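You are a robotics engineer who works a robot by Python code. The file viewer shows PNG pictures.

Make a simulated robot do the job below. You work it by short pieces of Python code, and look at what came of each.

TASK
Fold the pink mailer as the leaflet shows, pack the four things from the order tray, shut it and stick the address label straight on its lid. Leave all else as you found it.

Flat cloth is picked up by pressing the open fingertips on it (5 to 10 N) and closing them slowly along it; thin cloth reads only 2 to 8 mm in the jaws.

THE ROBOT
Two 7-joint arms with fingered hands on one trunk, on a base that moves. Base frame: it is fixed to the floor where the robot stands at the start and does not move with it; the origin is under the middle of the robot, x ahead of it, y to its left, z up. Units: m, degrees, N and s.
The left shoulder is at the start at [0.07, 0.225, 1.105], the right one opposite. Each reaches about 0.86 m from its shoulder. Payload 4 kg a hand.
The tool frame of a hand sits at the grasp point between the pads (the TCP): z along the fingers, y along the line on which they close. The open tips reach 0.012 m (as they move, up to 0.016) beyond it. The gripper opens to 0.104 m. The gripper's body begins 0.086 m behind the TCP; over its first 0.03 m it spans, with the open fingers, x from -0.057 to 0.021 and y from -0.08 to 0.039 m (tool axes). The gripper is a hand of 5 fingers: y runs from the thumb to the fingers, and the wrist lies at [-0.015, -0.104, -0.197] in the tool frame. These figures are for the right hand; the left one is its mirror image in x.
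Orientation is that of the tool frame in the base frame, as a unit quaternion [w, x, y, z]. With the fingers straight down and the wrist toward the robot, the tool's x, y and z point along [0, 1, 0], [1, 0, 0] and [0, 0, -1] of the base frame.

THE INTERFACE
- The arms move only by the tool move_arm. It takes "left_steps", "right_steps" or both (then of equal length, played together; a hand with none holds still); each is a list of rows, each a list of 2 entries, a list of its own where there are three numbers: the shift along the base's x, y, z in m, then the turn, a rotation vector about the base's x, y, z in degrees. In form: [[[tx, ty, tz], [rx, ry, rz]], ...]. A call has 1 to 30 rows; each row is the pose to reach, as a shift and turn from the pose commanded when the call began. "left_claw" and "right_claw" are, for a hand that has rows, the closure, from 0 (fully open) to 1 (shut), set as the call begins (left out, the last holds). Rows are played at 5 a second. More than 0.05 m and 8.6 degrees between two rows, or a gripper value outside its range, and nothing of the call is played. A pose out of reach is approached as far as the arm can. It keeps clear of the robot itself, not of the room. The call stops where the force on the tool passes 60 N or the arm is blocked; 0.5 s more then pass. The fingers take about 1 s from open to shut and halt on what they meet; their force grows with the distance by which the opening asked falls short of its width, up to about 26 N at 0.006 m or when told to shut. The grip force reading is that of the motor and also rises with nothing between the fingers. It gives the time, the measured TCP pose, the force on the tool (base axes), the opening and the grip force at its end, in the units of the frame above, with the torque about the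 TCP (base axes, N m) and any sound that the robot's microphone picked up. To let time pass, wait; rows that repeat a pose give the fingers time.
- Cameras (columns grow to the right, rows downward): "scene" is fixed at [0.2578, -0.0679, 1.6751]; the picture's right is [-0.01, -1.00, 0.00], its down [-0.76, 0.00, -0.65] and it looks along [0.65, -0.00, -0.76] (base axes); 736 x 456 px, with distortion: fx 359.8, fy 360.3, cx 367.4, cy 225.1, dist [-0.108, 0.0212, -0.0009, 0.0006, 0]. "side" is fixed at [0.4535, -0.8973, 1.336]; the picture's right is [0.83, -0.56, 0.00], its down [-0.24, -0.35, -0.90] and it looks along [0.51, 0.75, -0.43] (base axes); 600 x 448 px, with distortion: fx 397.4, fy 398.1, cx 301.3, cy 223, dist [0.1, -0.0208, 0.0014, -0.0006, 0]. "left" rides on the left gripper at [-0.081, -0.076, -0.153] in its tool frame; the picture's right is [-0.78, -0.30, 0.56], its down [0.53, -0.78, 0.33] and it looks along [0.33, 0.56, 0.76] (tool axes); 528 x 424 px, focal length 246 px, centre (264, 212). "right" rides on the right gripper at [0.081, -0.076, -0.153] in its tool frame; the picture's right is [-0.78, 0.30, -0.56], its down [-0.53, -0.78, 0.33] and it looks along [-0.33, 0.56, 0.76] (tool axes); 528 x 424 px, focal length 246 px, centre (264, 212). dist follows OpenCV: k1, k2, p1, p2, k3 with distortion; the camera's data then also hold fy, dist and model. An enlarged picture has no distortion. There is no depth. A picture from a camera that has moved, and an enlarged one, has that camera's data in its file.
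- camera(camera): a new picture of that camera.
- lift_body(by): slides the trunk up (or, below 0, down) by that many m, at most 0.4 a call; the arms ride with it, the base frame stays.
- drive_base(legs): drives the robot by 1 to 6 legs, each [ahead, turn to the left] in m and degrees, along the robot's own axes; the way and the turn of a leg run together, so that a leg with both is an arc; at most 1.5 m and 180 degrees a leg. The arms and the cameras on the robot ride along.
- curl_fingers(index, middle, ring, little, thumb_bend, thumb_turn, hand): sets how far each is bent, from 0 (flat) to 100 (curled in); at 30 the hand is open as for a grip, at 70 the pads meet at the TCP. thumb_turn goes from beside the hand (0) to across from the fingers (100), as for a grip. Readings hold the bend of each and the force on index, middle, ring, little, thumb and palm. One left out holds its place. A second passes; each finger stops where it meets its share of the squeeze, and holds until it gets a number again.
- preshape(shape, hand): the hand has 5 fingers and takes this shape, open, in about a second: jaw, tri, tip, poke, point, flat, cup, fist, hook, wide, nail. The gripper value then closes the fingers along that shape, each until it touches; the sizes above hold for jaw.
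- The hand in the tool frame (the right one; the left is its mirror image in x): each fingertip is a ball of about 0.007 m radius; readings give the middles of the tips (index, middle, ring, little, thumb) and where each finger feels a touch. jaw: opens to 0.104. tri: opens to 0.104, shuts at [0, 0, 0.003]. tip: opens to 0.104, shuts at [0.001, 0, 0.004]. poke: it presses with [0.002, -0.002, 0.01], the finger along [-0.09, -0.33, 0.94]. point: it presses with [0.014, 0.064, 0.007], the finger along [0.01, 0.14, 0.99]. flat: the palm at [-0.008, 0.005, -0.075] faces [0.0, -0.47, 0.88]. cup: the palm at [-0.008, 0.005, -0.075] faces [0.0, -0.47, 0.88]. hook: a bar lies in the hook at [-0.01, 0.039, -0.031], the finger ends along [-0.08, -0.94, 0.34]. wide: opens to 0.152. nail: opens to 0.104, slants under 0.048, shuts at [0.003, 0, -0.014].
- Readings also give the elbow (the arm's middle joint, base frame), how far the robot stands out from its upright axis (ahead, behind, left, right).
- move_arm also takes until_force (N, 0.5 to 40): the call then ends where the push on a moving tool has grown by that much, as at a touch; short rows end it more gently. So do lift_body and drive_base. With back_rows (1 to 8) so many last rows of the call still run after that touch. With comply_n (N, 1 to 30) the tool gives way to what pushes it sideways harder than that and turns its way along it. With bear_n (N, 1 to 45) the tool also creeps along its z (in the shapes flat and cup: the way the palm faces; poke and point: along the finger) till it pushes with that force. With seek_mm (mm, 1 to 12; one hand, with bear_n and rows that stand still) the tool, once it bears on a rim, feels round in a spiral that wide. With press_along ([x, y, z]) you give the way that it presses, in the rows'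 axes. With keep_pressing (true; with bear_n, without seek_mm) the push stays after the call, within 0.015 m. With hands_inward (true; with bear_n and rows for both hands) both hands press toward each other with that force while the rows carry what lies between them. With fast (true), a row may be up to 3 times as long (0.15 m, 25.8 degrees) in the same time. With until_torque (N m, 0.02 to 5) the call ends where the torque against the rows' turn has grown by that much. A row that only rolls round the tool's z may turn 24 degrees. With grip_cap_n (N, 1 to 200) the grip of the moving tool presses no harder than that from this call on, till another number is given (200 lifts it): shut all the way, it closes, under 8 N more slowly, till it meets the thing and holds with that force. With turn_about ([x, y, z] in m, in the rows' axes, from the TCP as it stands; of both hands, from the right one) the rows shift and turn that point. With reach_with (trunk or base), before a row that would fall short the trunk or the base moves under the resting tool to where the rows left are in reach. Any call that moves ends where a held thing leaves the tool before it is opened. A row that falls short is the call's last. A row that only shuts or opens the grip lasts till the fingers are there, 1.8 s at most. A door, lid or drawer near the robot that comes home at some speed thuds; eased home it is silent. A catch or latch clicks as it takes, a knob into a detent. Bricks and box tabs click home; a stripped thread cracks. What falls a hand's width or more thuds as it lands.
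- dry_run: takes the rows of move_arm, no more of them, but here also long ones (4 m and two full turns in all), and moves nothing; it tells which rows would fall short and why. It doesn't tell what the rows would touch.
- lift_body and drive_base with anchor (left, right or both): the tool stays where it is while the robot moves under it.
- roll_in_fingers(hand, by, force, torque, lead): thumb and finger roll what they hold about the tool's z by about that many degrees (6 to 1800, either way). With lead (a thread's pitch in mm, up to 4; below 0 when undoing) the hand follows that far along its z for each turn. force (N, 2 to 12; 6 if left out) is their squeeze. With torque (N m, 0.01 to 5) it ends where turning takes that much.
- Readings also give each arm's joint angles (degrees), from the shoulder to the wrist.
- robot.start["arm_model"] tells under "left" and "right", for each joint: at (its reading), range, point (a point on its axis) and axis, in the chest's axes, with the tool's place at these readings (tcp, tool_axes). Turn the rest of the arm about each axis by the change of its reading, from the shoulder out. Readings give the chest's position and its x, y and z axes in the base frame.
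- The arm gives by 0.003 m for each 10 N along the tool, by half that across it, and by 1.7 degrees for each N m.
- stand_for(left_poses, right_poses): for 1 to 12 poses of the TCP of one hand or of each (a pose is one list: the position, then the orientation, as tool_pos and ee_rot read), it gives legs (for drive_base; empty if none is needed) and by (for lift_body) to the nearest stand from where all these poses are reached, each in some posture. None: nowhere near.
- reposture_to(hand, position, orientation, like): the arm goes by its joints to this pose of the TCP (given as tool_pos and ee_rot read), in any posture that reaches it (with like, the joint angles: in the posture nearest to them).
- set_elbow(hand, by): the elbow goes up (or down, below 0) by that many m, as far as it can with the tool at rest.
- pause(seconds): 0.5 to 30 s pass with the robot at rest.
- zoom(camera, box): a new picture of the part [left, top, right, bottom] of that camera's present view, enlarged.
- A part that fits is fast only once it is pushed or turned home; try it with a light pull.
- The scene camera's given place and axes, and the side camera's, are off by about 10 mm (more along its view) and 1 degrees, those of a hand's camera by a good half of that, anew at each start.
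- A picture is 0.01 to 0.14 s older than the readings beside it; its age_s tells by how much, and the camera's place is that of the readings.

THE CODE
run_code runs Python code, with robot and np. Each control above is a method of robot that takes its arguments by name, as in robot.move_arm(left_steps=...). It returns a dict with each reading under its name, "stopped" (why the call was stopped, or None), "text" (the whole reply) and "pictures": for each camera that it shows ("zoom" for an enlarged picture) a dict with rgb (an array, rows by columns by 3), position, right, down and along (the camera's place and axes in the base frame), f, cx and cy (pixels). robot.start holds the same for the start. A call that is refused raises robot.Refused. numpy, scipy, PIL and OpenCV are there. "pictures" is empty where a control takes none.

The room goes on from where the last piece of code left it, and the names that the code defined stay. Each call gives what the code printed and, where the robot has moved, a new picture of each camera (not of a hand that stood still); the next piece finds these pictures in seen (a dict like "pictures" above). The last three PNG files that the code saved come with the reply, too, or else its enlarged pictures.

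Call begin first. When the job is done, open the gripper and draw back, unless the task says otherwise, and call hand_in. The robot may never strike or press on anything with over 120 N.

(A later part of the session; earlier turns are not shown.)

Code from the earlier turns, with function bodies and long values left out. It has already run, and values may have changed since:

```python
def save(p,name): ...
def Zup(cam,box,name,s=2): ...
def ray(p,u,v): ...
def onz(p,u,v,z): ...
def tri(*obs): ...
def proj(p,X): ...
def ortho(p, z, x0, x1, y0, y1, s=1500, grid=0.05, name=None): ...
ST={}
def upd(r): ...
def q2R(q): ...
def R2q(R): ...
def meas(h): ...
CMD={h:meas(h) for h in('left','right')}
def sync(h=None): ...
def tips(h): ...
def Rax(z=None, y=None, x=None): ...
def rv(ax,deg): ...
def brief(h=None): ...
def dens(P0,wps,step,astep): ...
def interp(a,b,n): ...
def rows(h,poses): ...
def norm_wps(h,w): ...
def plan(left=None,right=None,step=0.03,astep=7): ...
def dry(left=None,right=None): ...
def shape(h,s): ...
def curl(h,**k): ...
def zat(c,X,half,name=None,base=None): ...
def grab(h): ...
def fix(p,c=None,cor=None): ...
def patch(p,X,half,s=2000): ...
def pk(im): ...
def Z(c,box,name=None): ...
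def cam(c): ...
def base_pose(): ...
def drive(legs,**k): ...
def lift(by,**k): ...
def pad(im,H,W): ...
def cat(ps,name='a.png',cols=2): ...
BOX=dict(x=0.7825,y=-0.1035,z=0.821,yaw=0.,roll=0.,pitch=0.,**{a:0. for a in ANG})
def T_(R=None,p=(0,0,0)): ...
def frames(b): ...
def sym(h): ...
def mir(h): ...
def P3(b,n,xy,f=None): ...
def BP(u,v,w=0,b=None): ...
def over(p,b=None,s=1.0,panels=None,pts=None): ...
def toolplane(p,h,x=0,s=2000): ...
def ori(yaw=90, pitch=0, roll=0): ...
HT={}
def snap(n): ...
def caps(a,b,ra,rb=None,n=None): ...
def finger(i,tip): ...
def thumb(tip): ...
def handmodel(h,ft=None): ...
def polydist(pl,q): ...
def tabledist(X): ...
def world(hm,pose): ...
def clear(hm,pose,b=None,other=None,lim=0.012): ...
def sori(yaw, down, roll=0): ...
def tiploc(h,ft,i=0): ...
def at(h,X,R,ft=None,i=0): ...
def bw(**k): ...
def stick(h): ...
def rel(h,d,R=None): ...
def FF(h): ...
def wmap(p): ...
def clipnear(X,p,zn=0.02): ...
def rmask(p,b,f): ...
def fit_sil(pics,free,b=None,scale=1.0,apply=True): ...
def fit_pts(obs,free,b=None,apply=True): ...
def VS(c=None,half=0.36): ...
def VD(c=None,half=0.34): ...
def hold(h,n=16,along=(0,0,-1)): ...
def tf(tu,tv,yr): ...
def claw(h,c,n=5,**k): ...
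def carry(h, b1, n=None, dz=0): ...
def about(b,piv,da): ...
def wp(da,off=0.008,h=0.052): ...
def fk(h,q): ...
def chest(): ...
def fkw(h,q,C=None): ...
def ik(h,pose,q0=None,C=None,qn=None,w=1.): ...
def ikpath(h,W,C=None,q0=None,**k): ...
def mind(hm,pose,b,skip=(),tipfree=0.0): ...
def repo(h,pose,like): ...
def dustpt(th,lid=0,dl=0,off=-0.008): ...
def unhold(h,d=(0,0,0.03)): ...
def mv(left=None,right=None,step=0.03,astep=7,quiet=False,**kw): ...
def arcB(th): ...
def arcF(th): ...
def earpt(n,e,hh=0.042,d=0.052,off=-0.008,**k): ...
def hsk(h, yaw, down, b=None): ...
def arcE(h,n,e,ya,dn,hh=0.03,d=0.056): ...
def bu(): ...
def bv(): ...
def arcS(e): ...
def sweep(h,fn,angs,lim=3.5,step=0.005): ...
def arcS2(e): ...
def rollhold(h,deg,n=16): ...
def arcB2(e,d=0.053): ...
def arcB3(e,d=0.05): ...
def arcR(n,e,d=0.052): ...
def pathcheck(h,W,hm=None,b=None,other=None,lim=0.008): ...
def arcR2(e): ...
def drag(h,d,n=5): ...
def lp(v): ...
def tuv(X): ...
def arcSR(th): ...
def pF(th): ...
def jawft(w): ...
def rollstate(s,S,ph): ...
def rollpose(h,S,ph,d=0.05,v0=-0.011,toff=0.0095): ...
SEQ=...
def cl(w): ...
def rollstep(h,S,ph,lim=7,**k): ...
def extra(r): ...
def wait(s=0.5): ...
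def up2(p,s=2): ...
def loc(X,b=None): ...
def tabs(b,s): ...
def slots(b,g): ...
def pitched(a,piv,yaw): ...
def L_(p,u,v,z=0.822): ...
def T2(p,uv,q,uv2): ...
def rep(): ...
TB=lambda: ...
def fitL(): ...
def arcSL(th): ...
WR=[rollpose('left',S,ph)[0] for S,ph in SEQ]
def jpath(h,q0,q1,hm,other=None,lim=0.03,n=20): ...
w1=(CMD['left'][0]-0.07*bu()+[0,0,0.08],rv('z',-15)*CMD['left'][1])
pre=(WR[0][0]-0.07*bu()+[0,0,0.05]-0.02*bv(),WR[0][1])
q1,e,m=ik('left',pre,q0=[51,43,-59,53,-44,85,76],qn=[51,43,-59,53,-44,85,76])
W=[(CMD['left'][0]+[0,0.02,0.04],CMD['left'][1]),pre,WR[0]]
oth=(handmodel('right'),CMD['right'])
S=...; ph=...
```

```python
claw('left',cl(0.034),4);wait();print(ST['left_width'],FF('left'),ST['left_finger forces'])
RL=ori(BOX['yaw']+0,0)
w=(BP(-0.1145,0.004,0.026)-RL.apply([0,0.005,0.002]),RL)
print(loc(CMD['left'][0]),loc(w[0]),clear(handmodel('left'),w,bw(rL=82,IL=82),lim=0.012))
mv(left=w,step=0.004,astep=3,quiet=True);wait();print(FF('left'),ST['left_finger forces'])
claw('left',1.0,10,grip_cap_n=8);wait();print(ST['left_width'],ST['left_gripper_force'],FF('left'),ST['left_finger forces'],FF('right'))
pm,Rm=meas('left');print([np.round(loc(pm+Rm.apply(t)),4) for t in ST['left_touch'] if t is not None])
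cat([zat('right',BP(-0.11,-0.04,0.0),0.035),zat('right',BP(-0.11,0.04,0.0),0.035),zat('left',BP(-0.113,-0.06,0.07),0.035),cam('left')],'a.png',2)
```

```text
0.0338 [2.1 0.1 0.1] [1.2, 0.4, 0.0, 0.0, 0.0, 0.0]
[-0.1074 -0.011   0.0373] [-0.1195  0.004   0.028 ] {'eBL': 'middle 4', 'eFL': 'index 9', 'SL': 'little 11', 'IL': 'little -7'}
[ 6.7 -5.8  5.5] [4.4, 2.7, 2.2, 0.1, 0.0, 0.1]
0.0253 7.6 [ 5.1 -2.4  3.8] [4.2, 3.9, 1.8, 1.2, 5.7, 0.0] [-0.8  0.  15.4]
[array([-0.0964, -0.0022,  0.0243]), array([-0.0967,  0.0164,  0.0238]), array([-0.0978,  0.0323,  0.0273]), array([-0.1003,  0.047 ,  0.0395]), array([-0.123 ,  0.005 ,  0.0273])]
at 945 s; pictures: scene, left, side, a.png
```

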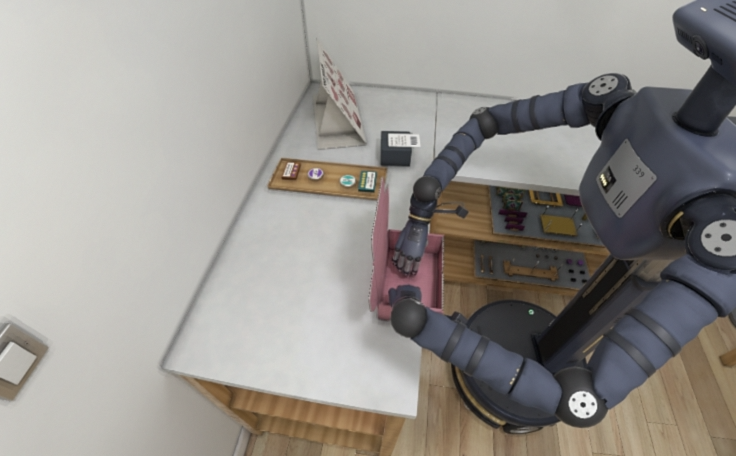

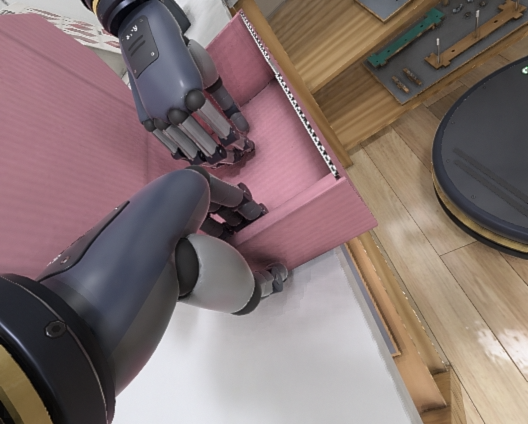

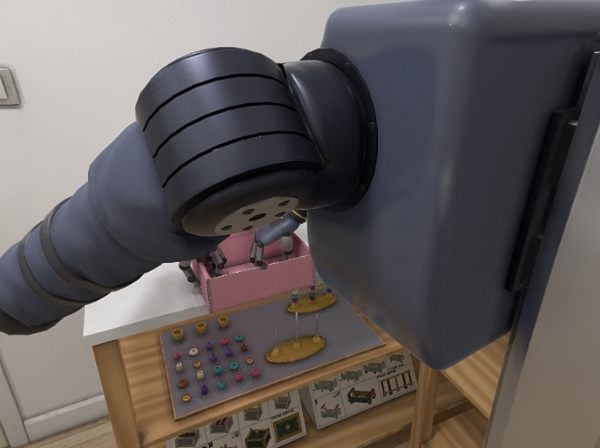

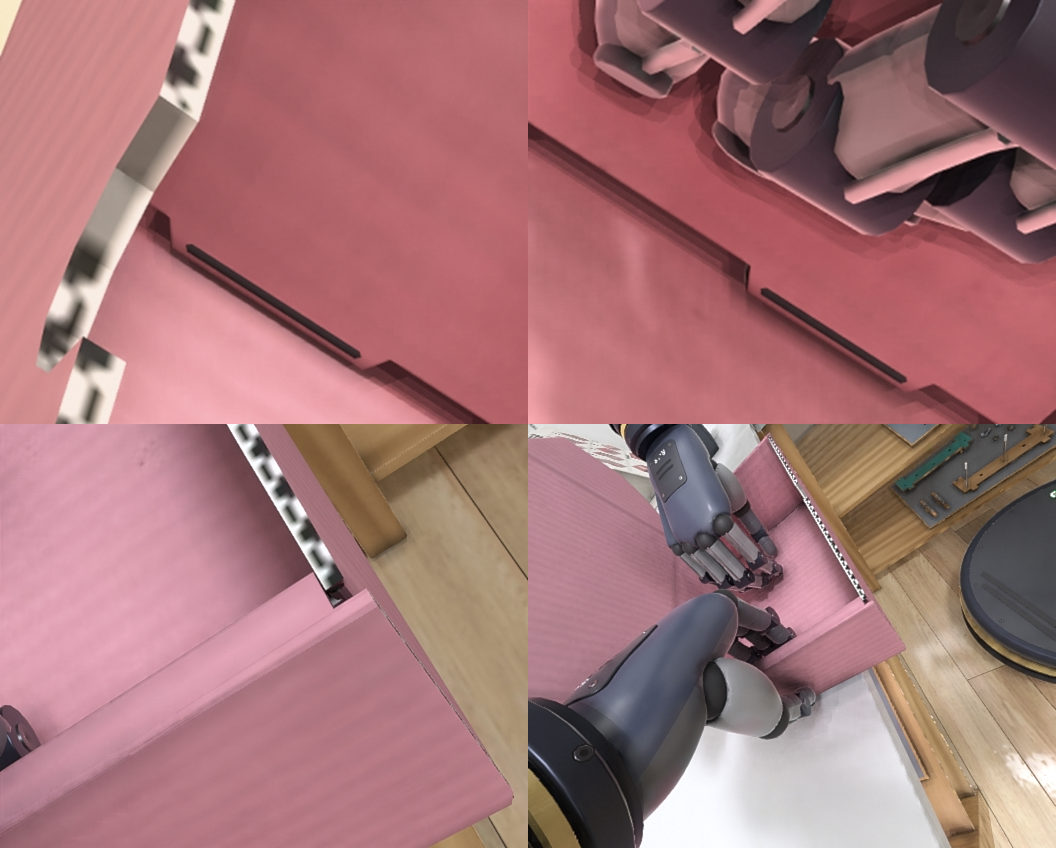

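```python
a=zat('right',BP(-0.1,0.06,0.035),0.06);a2=zat('right',BP(-0.1,-0.06,0.05),0.06)
claw('left',cl(0.040),4,grip_cap_n=200)
mv(left=rel('left',0.007*bu()+[0,0,0.004]),step=0.004,quiet=True);wait();print(ST['left_width'],FF('left'),ST['left_finger forces'])
b=zat('right',BP(-0.1,0.06,0.035),0.06);b2=zat('right',BP(-0.1,-0.06,0.05),0.06)
c=zat('left',BP(-0.113,-0.07,0.075),0.02);d=zat('right',BP(-0.113,-0.07,0.078),0.03)
cat([a,a2,c,b,b2,d],'a.png',3)
```

```text
0.0389 [1.1 0.2 0.2] [0.3, 0.6, 0.0, 0.1, 0.0, 0.0]
at 951 s; pictures: scene, left, side, a.png
```

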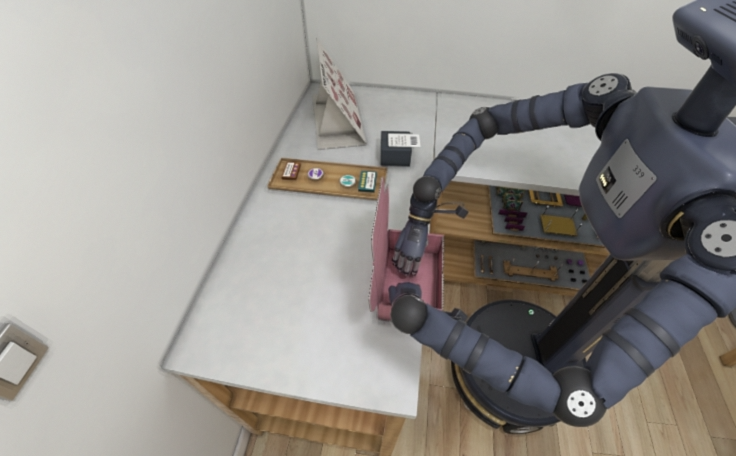

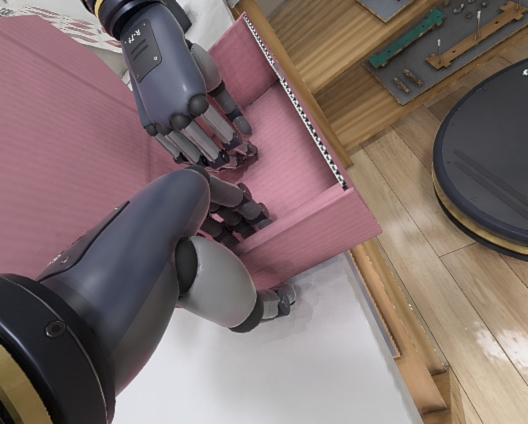

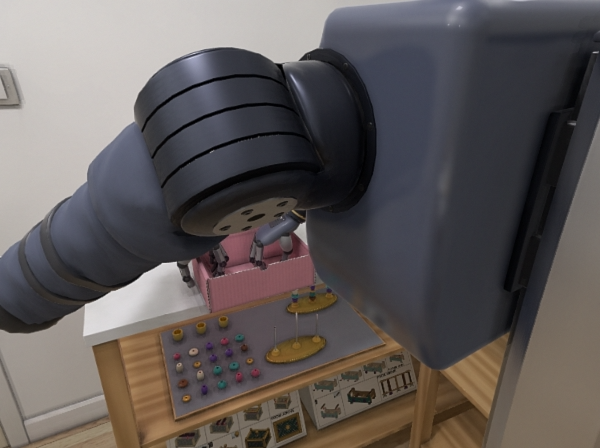

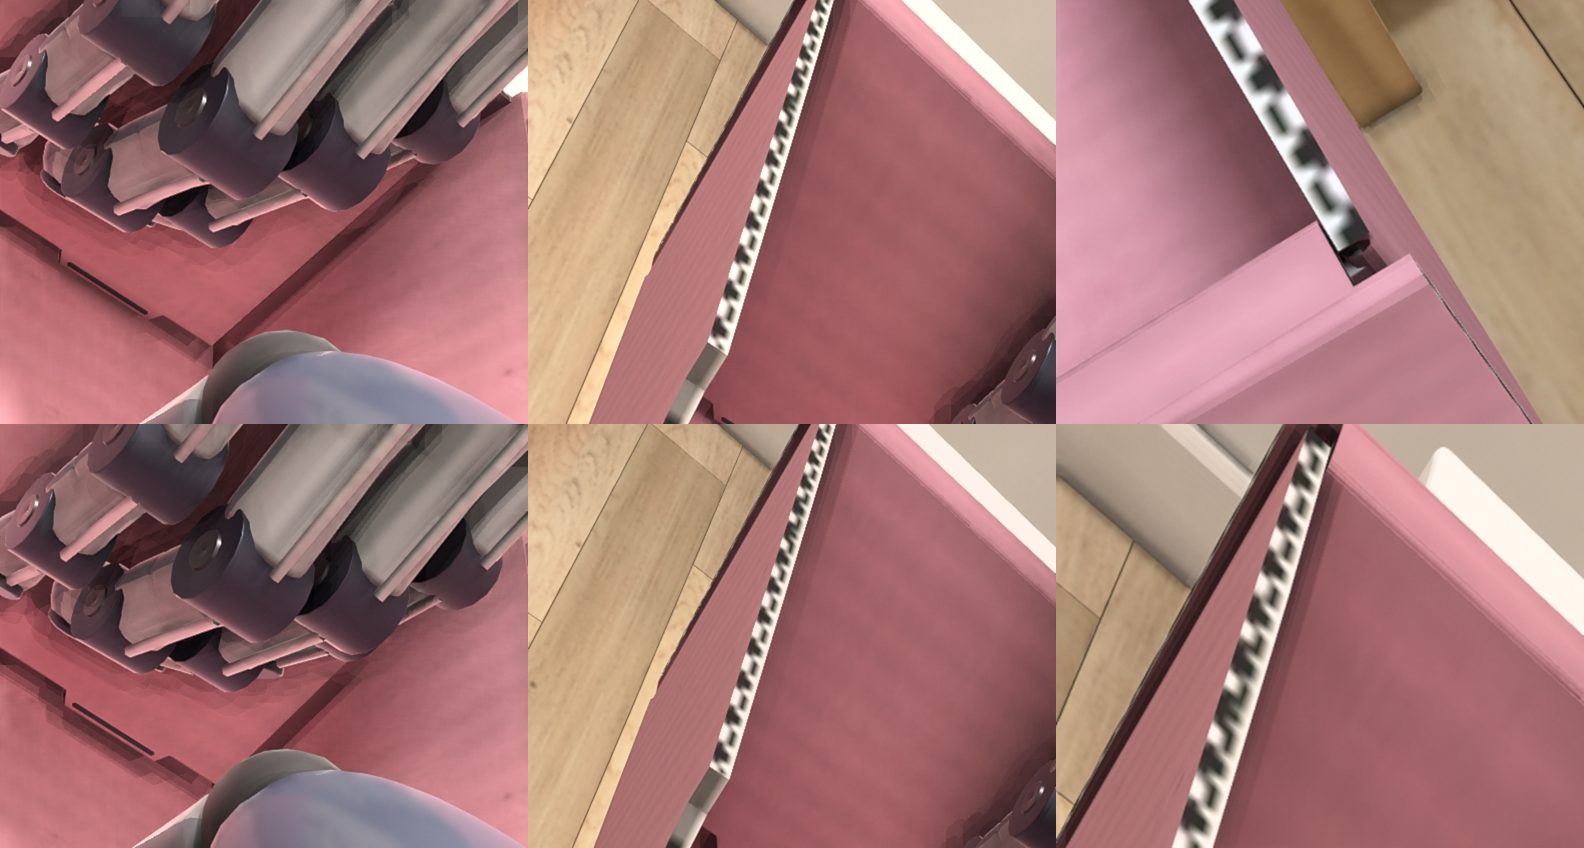

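```python
for wd,du,dz in ((0.032,-0.001,0.0),(0.024,-0.002,0.001),(0.017,-0.001,0.001)):
    mv(left=[rel('left',du*bu()+[0,0,dz])]+[(None,None)]*3,left_claw=cl(wd),step=0.004,quiet=True);wait()
    print(wd,ST['left_width'],FF('left'),ST['left_finger forces'],loc(meas('left')[0]))
    if max(ST['left_finger forces'])>4:break
pm,Rm=meas('left');print([np.round(loc(pm+Rm.apply(t)),4) for t in ST['left_touch'] if t is not None])
cat([zat('right',BP(-0.11,-0.04,0.0),0.035),zat('right',BP(-0.11,0.04,0.0),0.035),zat('left',BP(-0.113,-0.06,0.07),0.035),cam('left')],'a.png',2)
```

```text
0.032 0.0306 [ 1.3 -0.2  0. ] [0.3, 1.0, 0.0, 0.1, 0.0, 0.1] [-0.1128  0.0032  0.033 ]
0.024 0.0238 [ 4.1 -1.4  0.3] [2.0, 1.2, 0.8, 0.7, 1.4, 0.0] [-0.1149  0.0042  0.0341]
0.017 0.0192 [ 3.  -0.2 -0.4] [6.3, 3.3, 1.4, 1.7, 8.9, 0.0] [-0.1157  0.0032  0.0335]
[array([-0.1037, -0.0018,  0.0285]), array([-0.1036,  0.0136,  0.0287]), array([-0.1043,  0.0312,  0.0323]), array([-0.106 ,  0.0459,  0.0459]), array([-0.1235,  0.0019,  0.0326])]
at 956 s; pictures: scene, left, side, a.png
```

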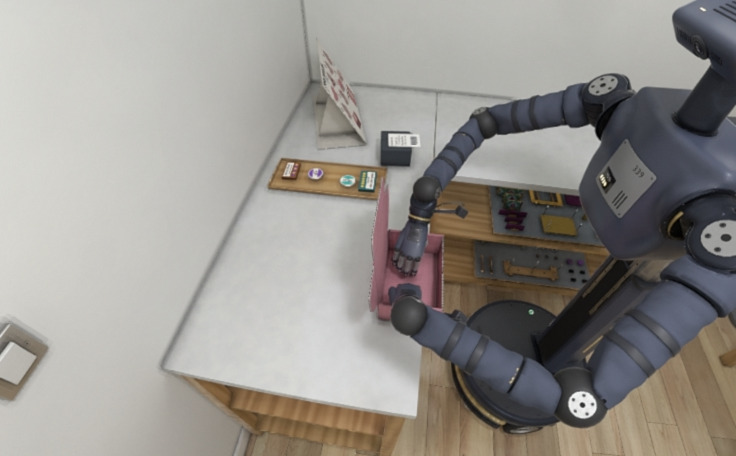

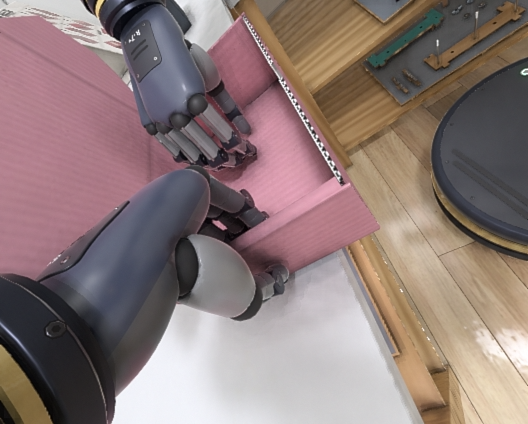

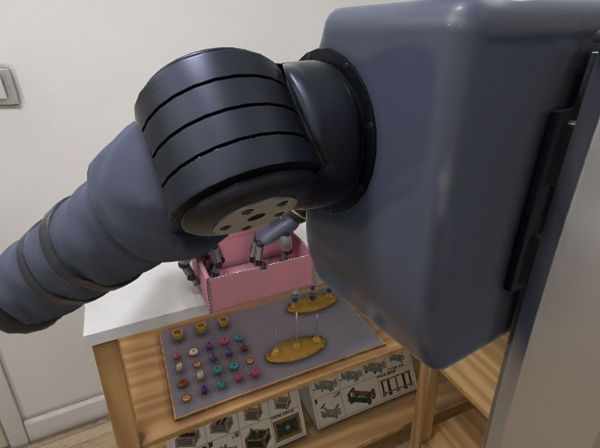

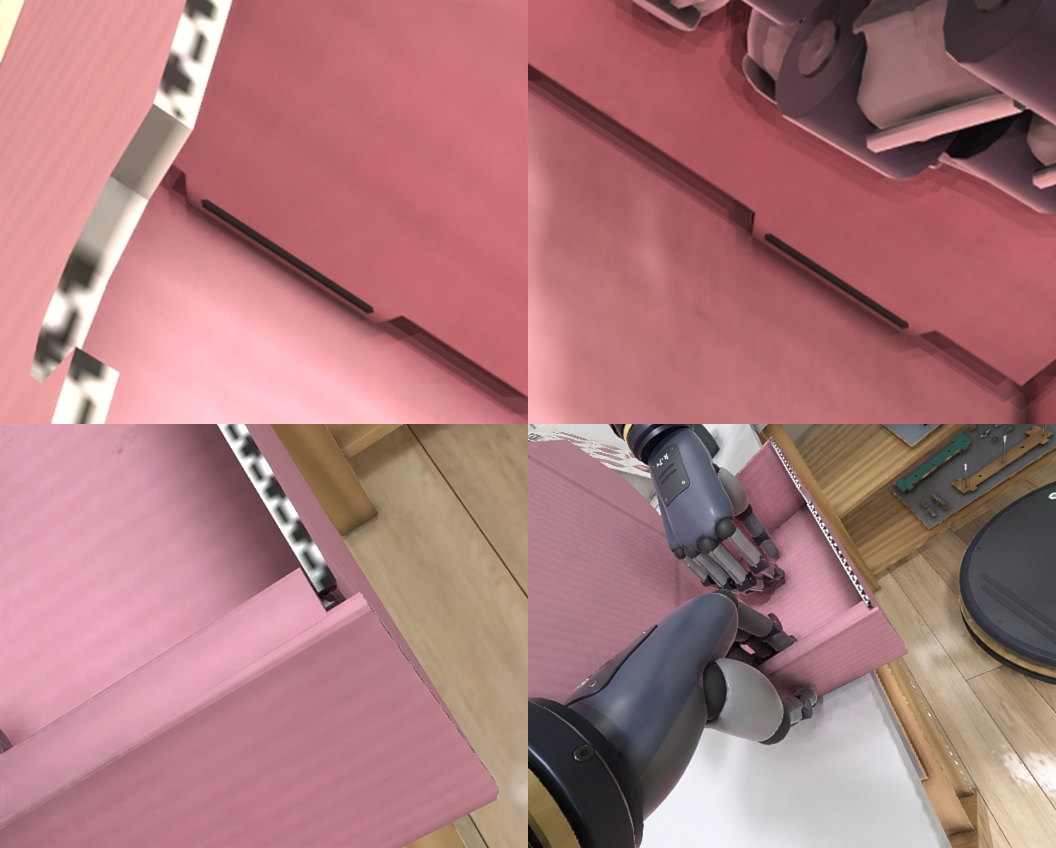

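```python
for cap in (12,16,20):
    claw('left',1.0,6,grip_cap_n=cap);wait()
    pm,Rm=meas('left');T=[np.round(loc(pm+Rm.apply(t))[0],4) for t in ST['left_touch'] if t is not None]
    print(cap,ST['left_width'],ST['left_gripper_force'],FF('left'),ST['left_finger forces'],T)
    if T[0]-T[-1]<0.011:break
cat([zat('right',BP(-0.11,-0.04,0.0),0.035),zat('right',BP(-0.11,0.04,0.0),0.035),zat('left',BP(-0.113,-0.06,0.07),0.035),cam('left')],'a.png',2)
```

```text
12 0.0168 11.8 [2.8 0.4 0.1] [5.6, 3.2, 1.7, 1.2, 9.0, 0.1] [np.float64(-0.1033), np.float64(-0.1038), np.float64(-0.1033), np.float64(-0.1056), np.float64(-0.1221)]
16 0.0169 15.7 [ 1.7 -0.1 -0.8] [6.7, 3.9, 1.3, 1.0, 11.4, 0.0] [np.float64(-0.1074), np.float64(-0.1064), np.float64(-0.106), np.float64(-0.1066), np.float64(-0.1232)]
20 0.0117 20.1 [-4.1  0.1 -0.3] [6.7, 3.9, 1.1, 1.6, 16.6, 0.1] [np.float64(-0.1132), np.float64(-0.1115), np.float64(-0.1115), np.float64(-0.1106), np.float64(-0.122)]
at 962 s; pictures: scene, left, side, a.png
```

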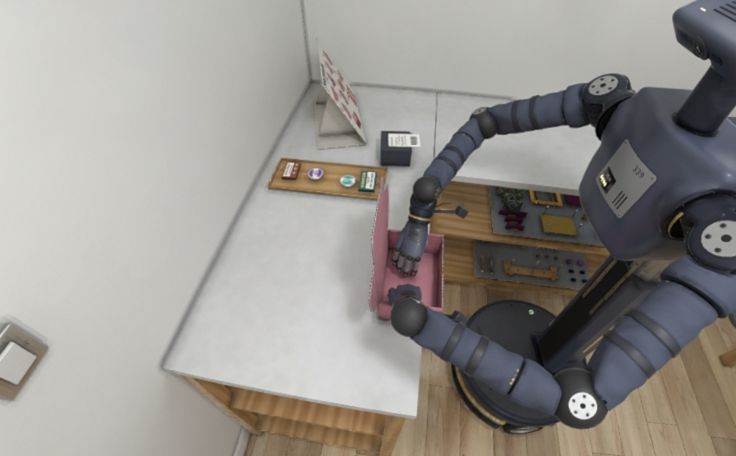

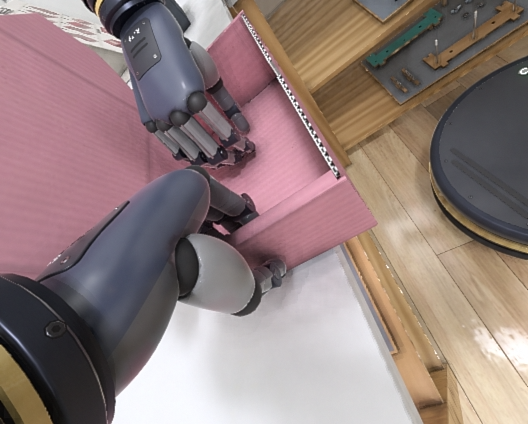

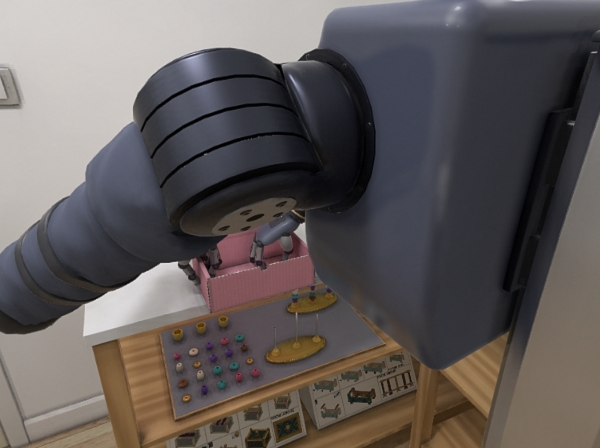

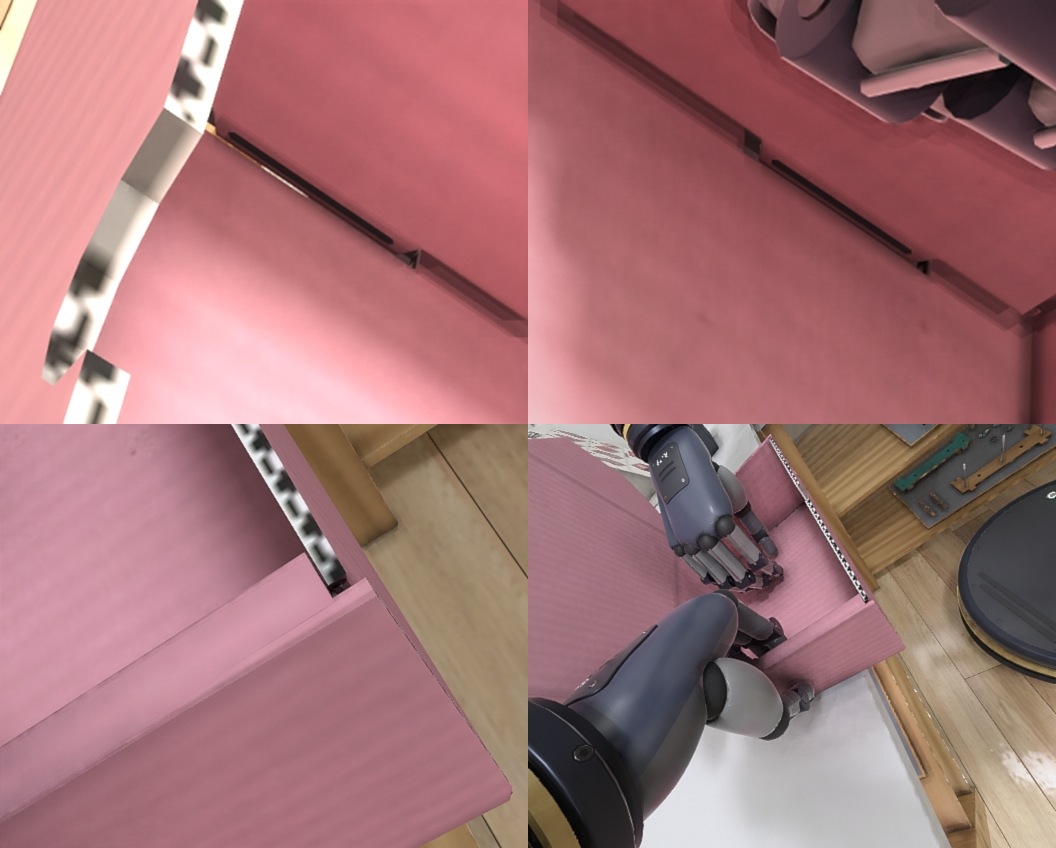

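```python
claw('left',1.0,4,grip_cap_n=5);wait();print(FF('left'),ST['left_finger forces'],ST['left_width'])
for i in range(3):
    f=FF('left')@bu()
    if abs(f)<1.3:break
    mv(left=rel('left',np.sign(f)*0.001*bu()),quiet=True);wait();print(FF('left'),ST['left_finger forces'],ST['left_width'])
unhold('right')
up=(BP(0.06,-0.03,0.135),CMD['right'][1])
oth=(handmodel('left'),CMD['left'])
W=[rel('right',(0,0,0.075)),up];W[0]=(W[0][0],CMD['right'][1])
pathcheck('right',W,other=oth,lim=0.02);mv(right=W,step=0.025)
RR=hsk('right',0,65);hmPr=handmodel('right',HT['point'])
wp=at('right',BP(-0.112,-0.034,0.096),RR,HT['point'])
w0=(BP(0.05,-0.08,0.15),hsk('right',10,70))
q=np.array(ST['right_joint angles'])
qq=ikpath('right',[w0,wp],q0=np.array([33,21,-67,119,13,-75,77.]),qn=np.array([33,21,-67,119,13,-75,77.]))
print(dry(right=[w0,wp]))
jpath('right',q,qq[0],handmodel('right'),oth)
print(clear(hmPr,wp,other=oth,lim=0.02))
```

```text
>> heard: click, click
[-0.9  0.5  0.5] [0.7, 0.3, 0.2, 1.5, 3.6, 0.1] 0.0125
right path {}
right pos [ 0.8503 -0.2274  0.9559] err [-1.4 -0.7 -0.1] aerr 0.1 F [-0.3, -1.1, 0.1] w 0.0236 ff [0.0, 0.0, 0.1, 0.0, 0.0, 0.1] q [59.7, 40.1, -70.0, 107.7, -106.8, 59.6, 170.5]
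right [ 46.  33. -69. 132.  18. -97. 100.] err 0.0 margin 12 elbow [ 1.18 -0.44  1.06]
right [ 41.  13. -76. 112.   6. -84.  97.] err 0.0 margin 31 elbow [ 1.07 -0.43  1.01]
right hand would fall short: row 1, 2 (row 1: joint 5, 7 at its end (1 is at the shoulder); short by 0.028 m and 46.0 degrees; another posture of the arm reaches the last pose; with reach_with the robot looks for a place from which the rows are in reach)
right fingertips at the last pose, as now bent (base frame): [[0.681, -0.258, 0.911], [0.695, -0.26, 0.903], [0.712, -0.261, 0.899], [0.731, -0.262, 0.903], [0.682, -0.294, 0.909]]
jpath {} mid [ 0.71 -0.27  1.09] [ 0.71 -0.22  1.19] [ 0.77 -0.18  1.09]
{'eFL': 'index 16', 'SL': 'index 9', 'IL': 'index 8', 'hand': 'index 3'}
at 967 s; pictures: scene, right, side
```

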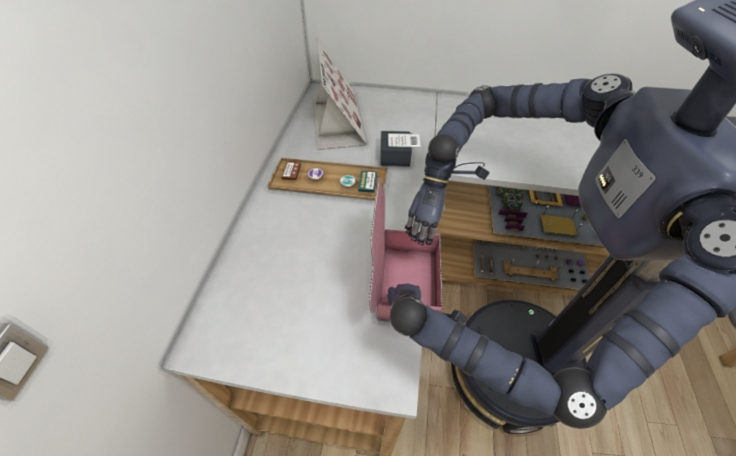

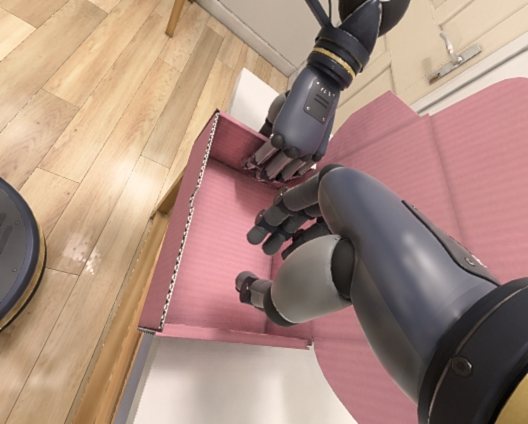

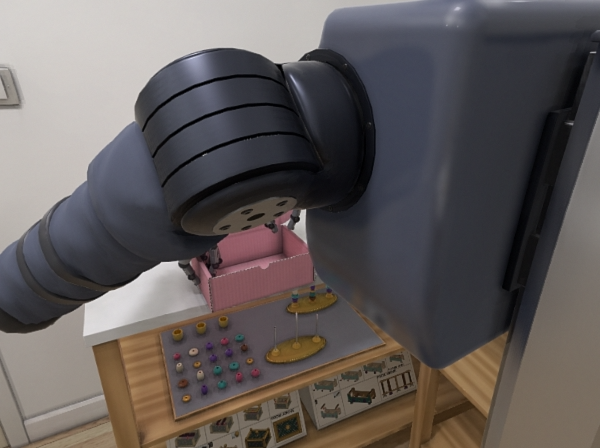

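```python
BOX.update(SL=90.,rL=90.,IL=90.,eBL=90.,eFL=90.,eBR=90.,eFR=90.)
claw('left',0.62,5,grip_cap_n=200);wait();print(FF('left'),ST['left_finger forces'])
a=zat('right',BP(-0.11,0,0.0),0.07);b=zat('left',BP(0.11,0,0.0),0.07)
vs=VS();l=cam('left');r_=cam('right')
fit_sil([vs,l,r_],['x','y','yaw','Lid','DL','DR','Tuck','B','F'])
cat([a,b,over(l),over(r_),over(vs)],'a.png',3)
```

```text
[-1.  -0.6 -0.1] [0.0, 0.0, 0.0, 0.0, 0.1, 0.0]
fit {'x': 0.7954, 'y': -0.1853, 'yaw': np.float64(-6.0), 'Lid': -6.5, 'DL': 2.0, 'DR': 4.5, 'Tuck': 18.2, 'B': 88.2, 'F': 91.5}
at 970 s; pictures: scene, left, side
```

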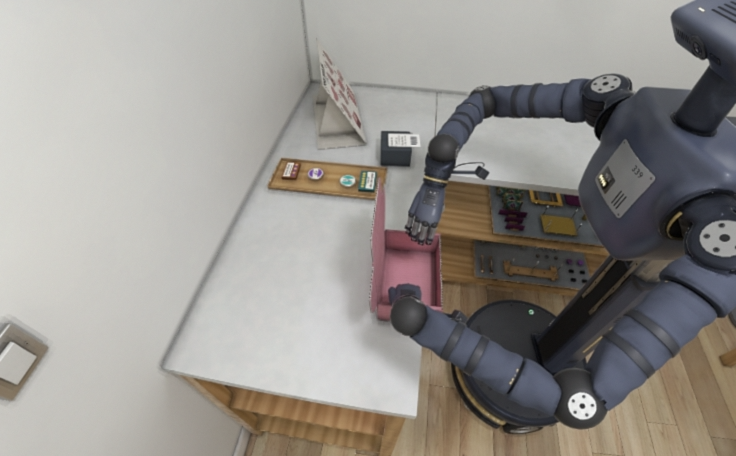

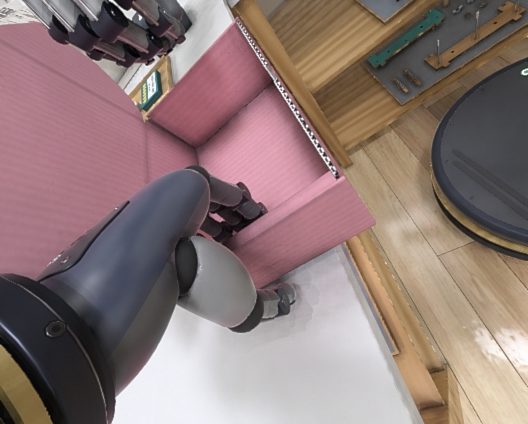

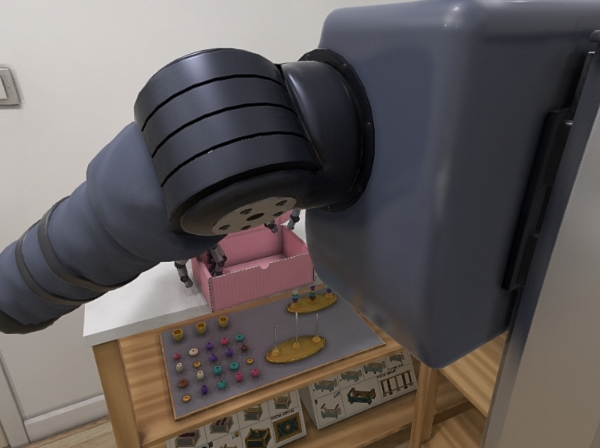

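```python
BOX.update(Tuck=0.)
RRt=ori(BOX['yaw']+184)
wR=(BP(0.1145,-0.004,0.04)-RRt.apply([0,0.002,0.002]),RRt)
W=[(wR[0]+[0,0,0.075],RRt),wR]
hm=handmodel('right',jawft(0.04));pathcheck('right',W,hm=hm,lim=0.015);print(dry(right=W))
mv(right=W[0],right_claw=0.6,step=0.02);mv(right=W[1],step=0.015)
mvv=0.075*bv()
print(dry(left=(CMD['left'][0]+mvv,CMD['left'][1]),right=(CMD['right'][0]+mvv,CMD['right'][1])))
cat([a,b,over(cam('right')),over(VS())],'a.png',2)
```

```text
right path {'IR': (13.0, 'index', '7/10')}
every row is in reach
right fingertips at the last pose, as now bent (base frame): [[0.892, -0.207, 0.86], [0.894, -0.19, 0.859], [0.893, -0.173, 0.863], [0.892, -0.158, 0.875], [0.928, -0.202, 0.861]]
right pos [ 0.9101 -0.2028  0.9385] err [-0.7 -1.6  0.5] aerr 0.4 F [0.8, 0.4, 1.3] w 0.0421 ff [0.0, 0.0, 0.0, 0.0, 0.0, 0.0] q [59.1, 42.0, -67.2, 93.3, -85.5, 65.3, 132.0]
right pos [ 0.9105 -0.2029  0.8634] err [-0.3 -1.7  0.4] aerr 0.5 F [1.1, 0.0, 0.4] w 0.0421 ff [0.0, 0.0, 0.0, 0.0, 0.1, 0.0] q [52.9, 39.2, -69.2, 86.4, -87.7, 59.7, 125.0]
every row is in reach
left fingertips at the last pose, as now bent (base frame): [[0.714, -0.108, 0.851], [0.716, -0.091, 0.852], [0.718, -0.074, 0.856], [0.721, -0.059, 0.868], [0.661, -0.096, 0.852]]
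right fingertips at the last pose, as now bent (base frame): [[0.891, -0.132, 0.859], [0.891, -0.115, 0.859], [0.891, -0.098, 0.863], [0.89, -0.083, 0.875], [0.946, -0.128, 0.861]]
at 973 s; pictures: scene, right, side, a.png
```

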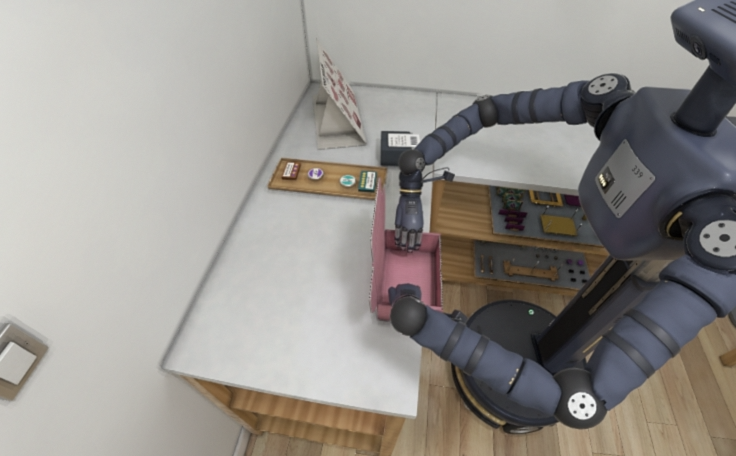

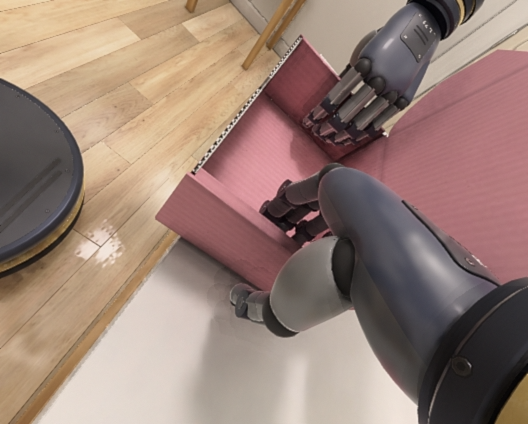

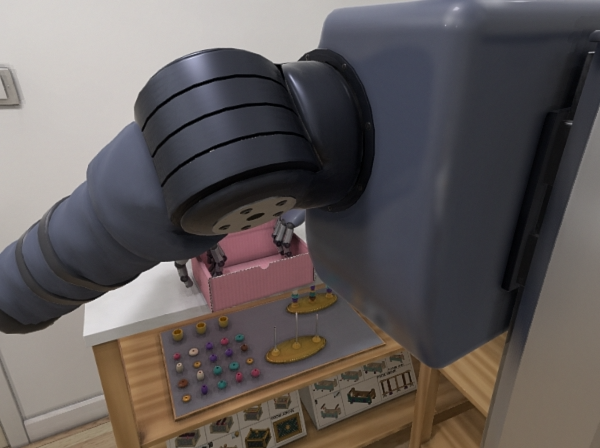

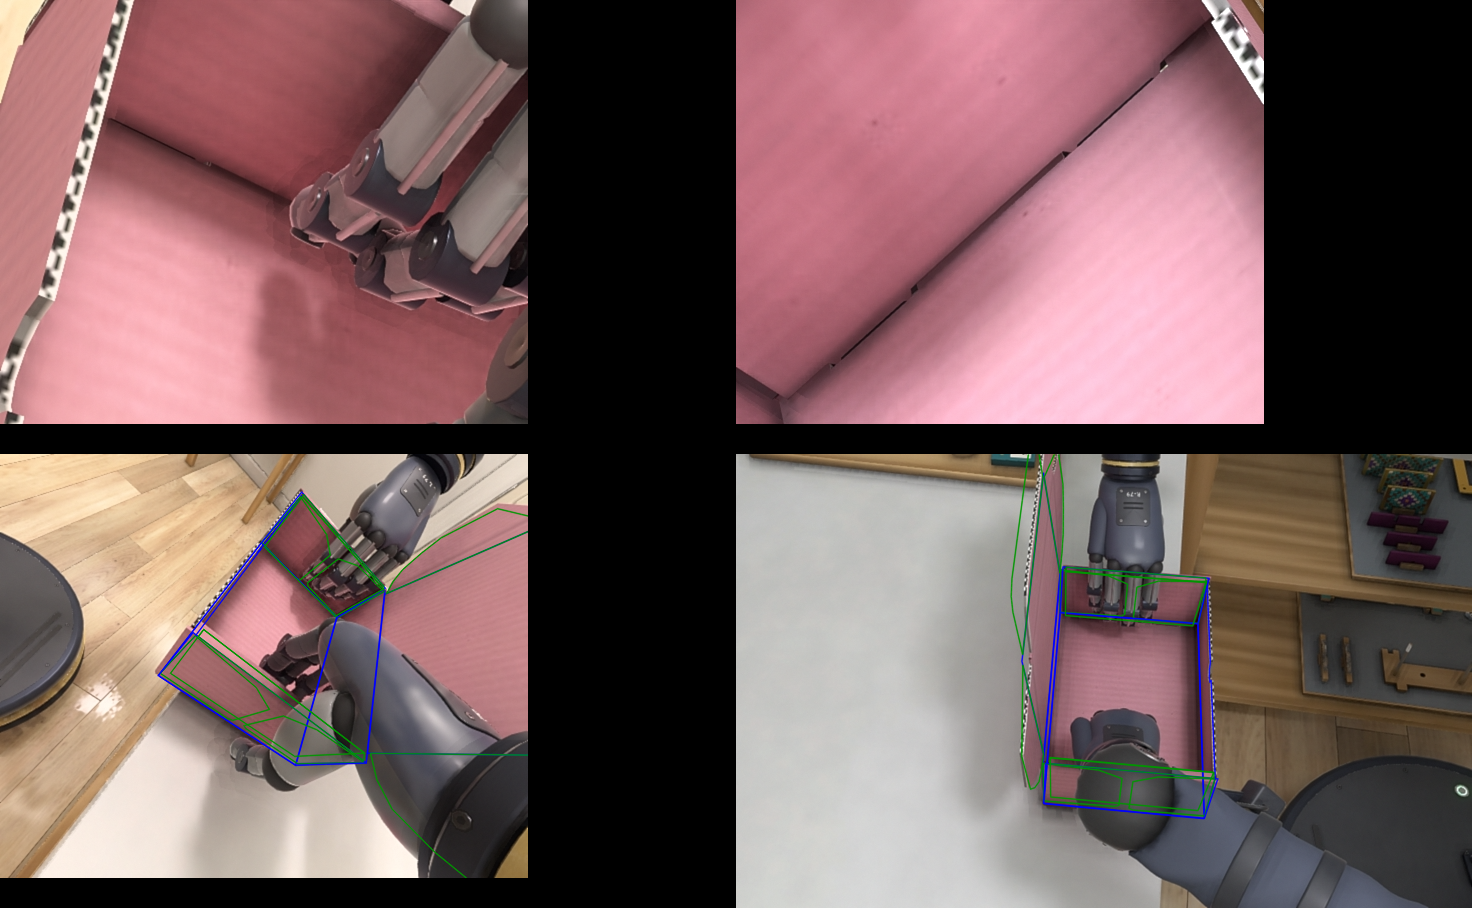

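```python
mv(left=[(None,None)]*12,right=[(None,None)]*12,left_claw=1.0,right_claw=1.0,grip_cap_n=7,quiet=True);wait()
print(FF('left'),ST['left_finger forces'],FF('right'),ST['right_finger forces'])
b1=dict(BOX);c=BP(0,0)+0.075*bv();b1.update(x=c[0],y=c[1],yaw=BOX['yaw']-1.5)
Wl=carry('left',b1,dz=0.0005);Wr=carry('right',b1,dz=0.0005)
mv(left=Wl,right=Wr,step=0.008);BOX.update(b1)
print(FF('left'),FF('right'))
mv(left=[(None,None)]*5,right=[(None,None)]*5,left_claw=0.6,right_claw=0.6,grip_cap_n=200,quiet=True);wait()
W={h:[(CMD[h][0]+[0,0,0.085],CMD[h][1]),(CMD[h][0]+[0,0,0.11]-0.05*bv()+g*0.05*bu(),CMD[h][1])] for h,g in(('left',-1),('right',1))}
for h in W: pathcheck(h,W[h])
print(dry(**W))
mv(**W,step=0.02)
vs=VS();l=cam('left');r_=cam('right');vd=VD()
fit_sil([vs,l,r_],['x','y','yaw','Lid','DL','DR'])
print(tuv(BP(0,0)))
cat([over(vs),over(vd),over(l),over(r_)],'a.png',2)
```

```text
[ 2.8 -0.8 -0.2] [3.6, 2.2, 0.9, 1.8, 6.3, 0.1] [-2.1  0.7 -0.3] [4.4, 1.4, 1.0, 1.1, 5.7, 0.1]
left pos [ 0.6881 -0.0959  0.8566] err [-0.   0.1  1.1] aerr 0.1 F [1.6, -0.9, 0.2] w 0.0056 ff [3.0, 2.4, 0.7, 2.0, 6.3, 0.1] q [58.5, 17.3, -56.5, 45.6, -89.9, 76.6, 97.6]
right pos [ 0.916  -0.13    0.8627] err [-2.2 -0.3 -0.8] aerr 0.3 F [-2.8, 1.2, -0.3] w 0.0064 ff [4.7, 0.8, 0.8, 1.3, 5.3, 0.1] q [57.8, 30.1, -67.6, 66.4, -83.9, 64.3, 115.5]
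[ 1.6 -0.9  0.2] [-2.8  1.2 -0.3]
left path {}
right path {}
every row is in reach
left fingertips at the last pose, as now bent (base frame): [[0.659, -0.149, 0.962], [0.661, -0.132, 0.962], [0.663, -0.116, 0.966], [0.667, -0.101, 0.978], [0.603, -0.135, 0.963]]
right fingertips at the last pose, as now bent (base frame): [[0.932, -0.19, 0.97], [0.934, -0.173, 0.97], [0.934, -0.157, 0.973], [0.934, -0.141, 0.985], [0.989, -0.188, 0.97]]
left pos [ 0.6316 -0.1386  0.9648] err [-0.5  0.5 -0.7] aerr 0.2 F [-0.1, -0.3, 0.1] w 0.0393 ff [0.0, 0.0, 0.0, 0.0, 0.0, 0.0] q [59.4, 34.6, -53.1, 73.8, -85.0, 84.4, 112.8]
right pos [ 0.9618 -0.186   0.9714] err [ 0.6 -0.3 -2.1] aerr 0.3 F [0.3, -1.3, -0.2] w 0.0411 ff [0.0, 0.0, 0.0, 0.1, 0.1, 0.0] q [61.8, 46.6, -64.2, 91.1, -80.7, 70.3, 128.3]
fit {'x': np.float64(0.8001), 'y': np.float64(-0.1125), 'yaw': np.float64(-7.8), 'Lid': -3.2, 'DL': -3.0, 'DR': -1.2}
[0.3345 0.1189]
at 987 s; pictures: scene, right, left, side, a.png
```

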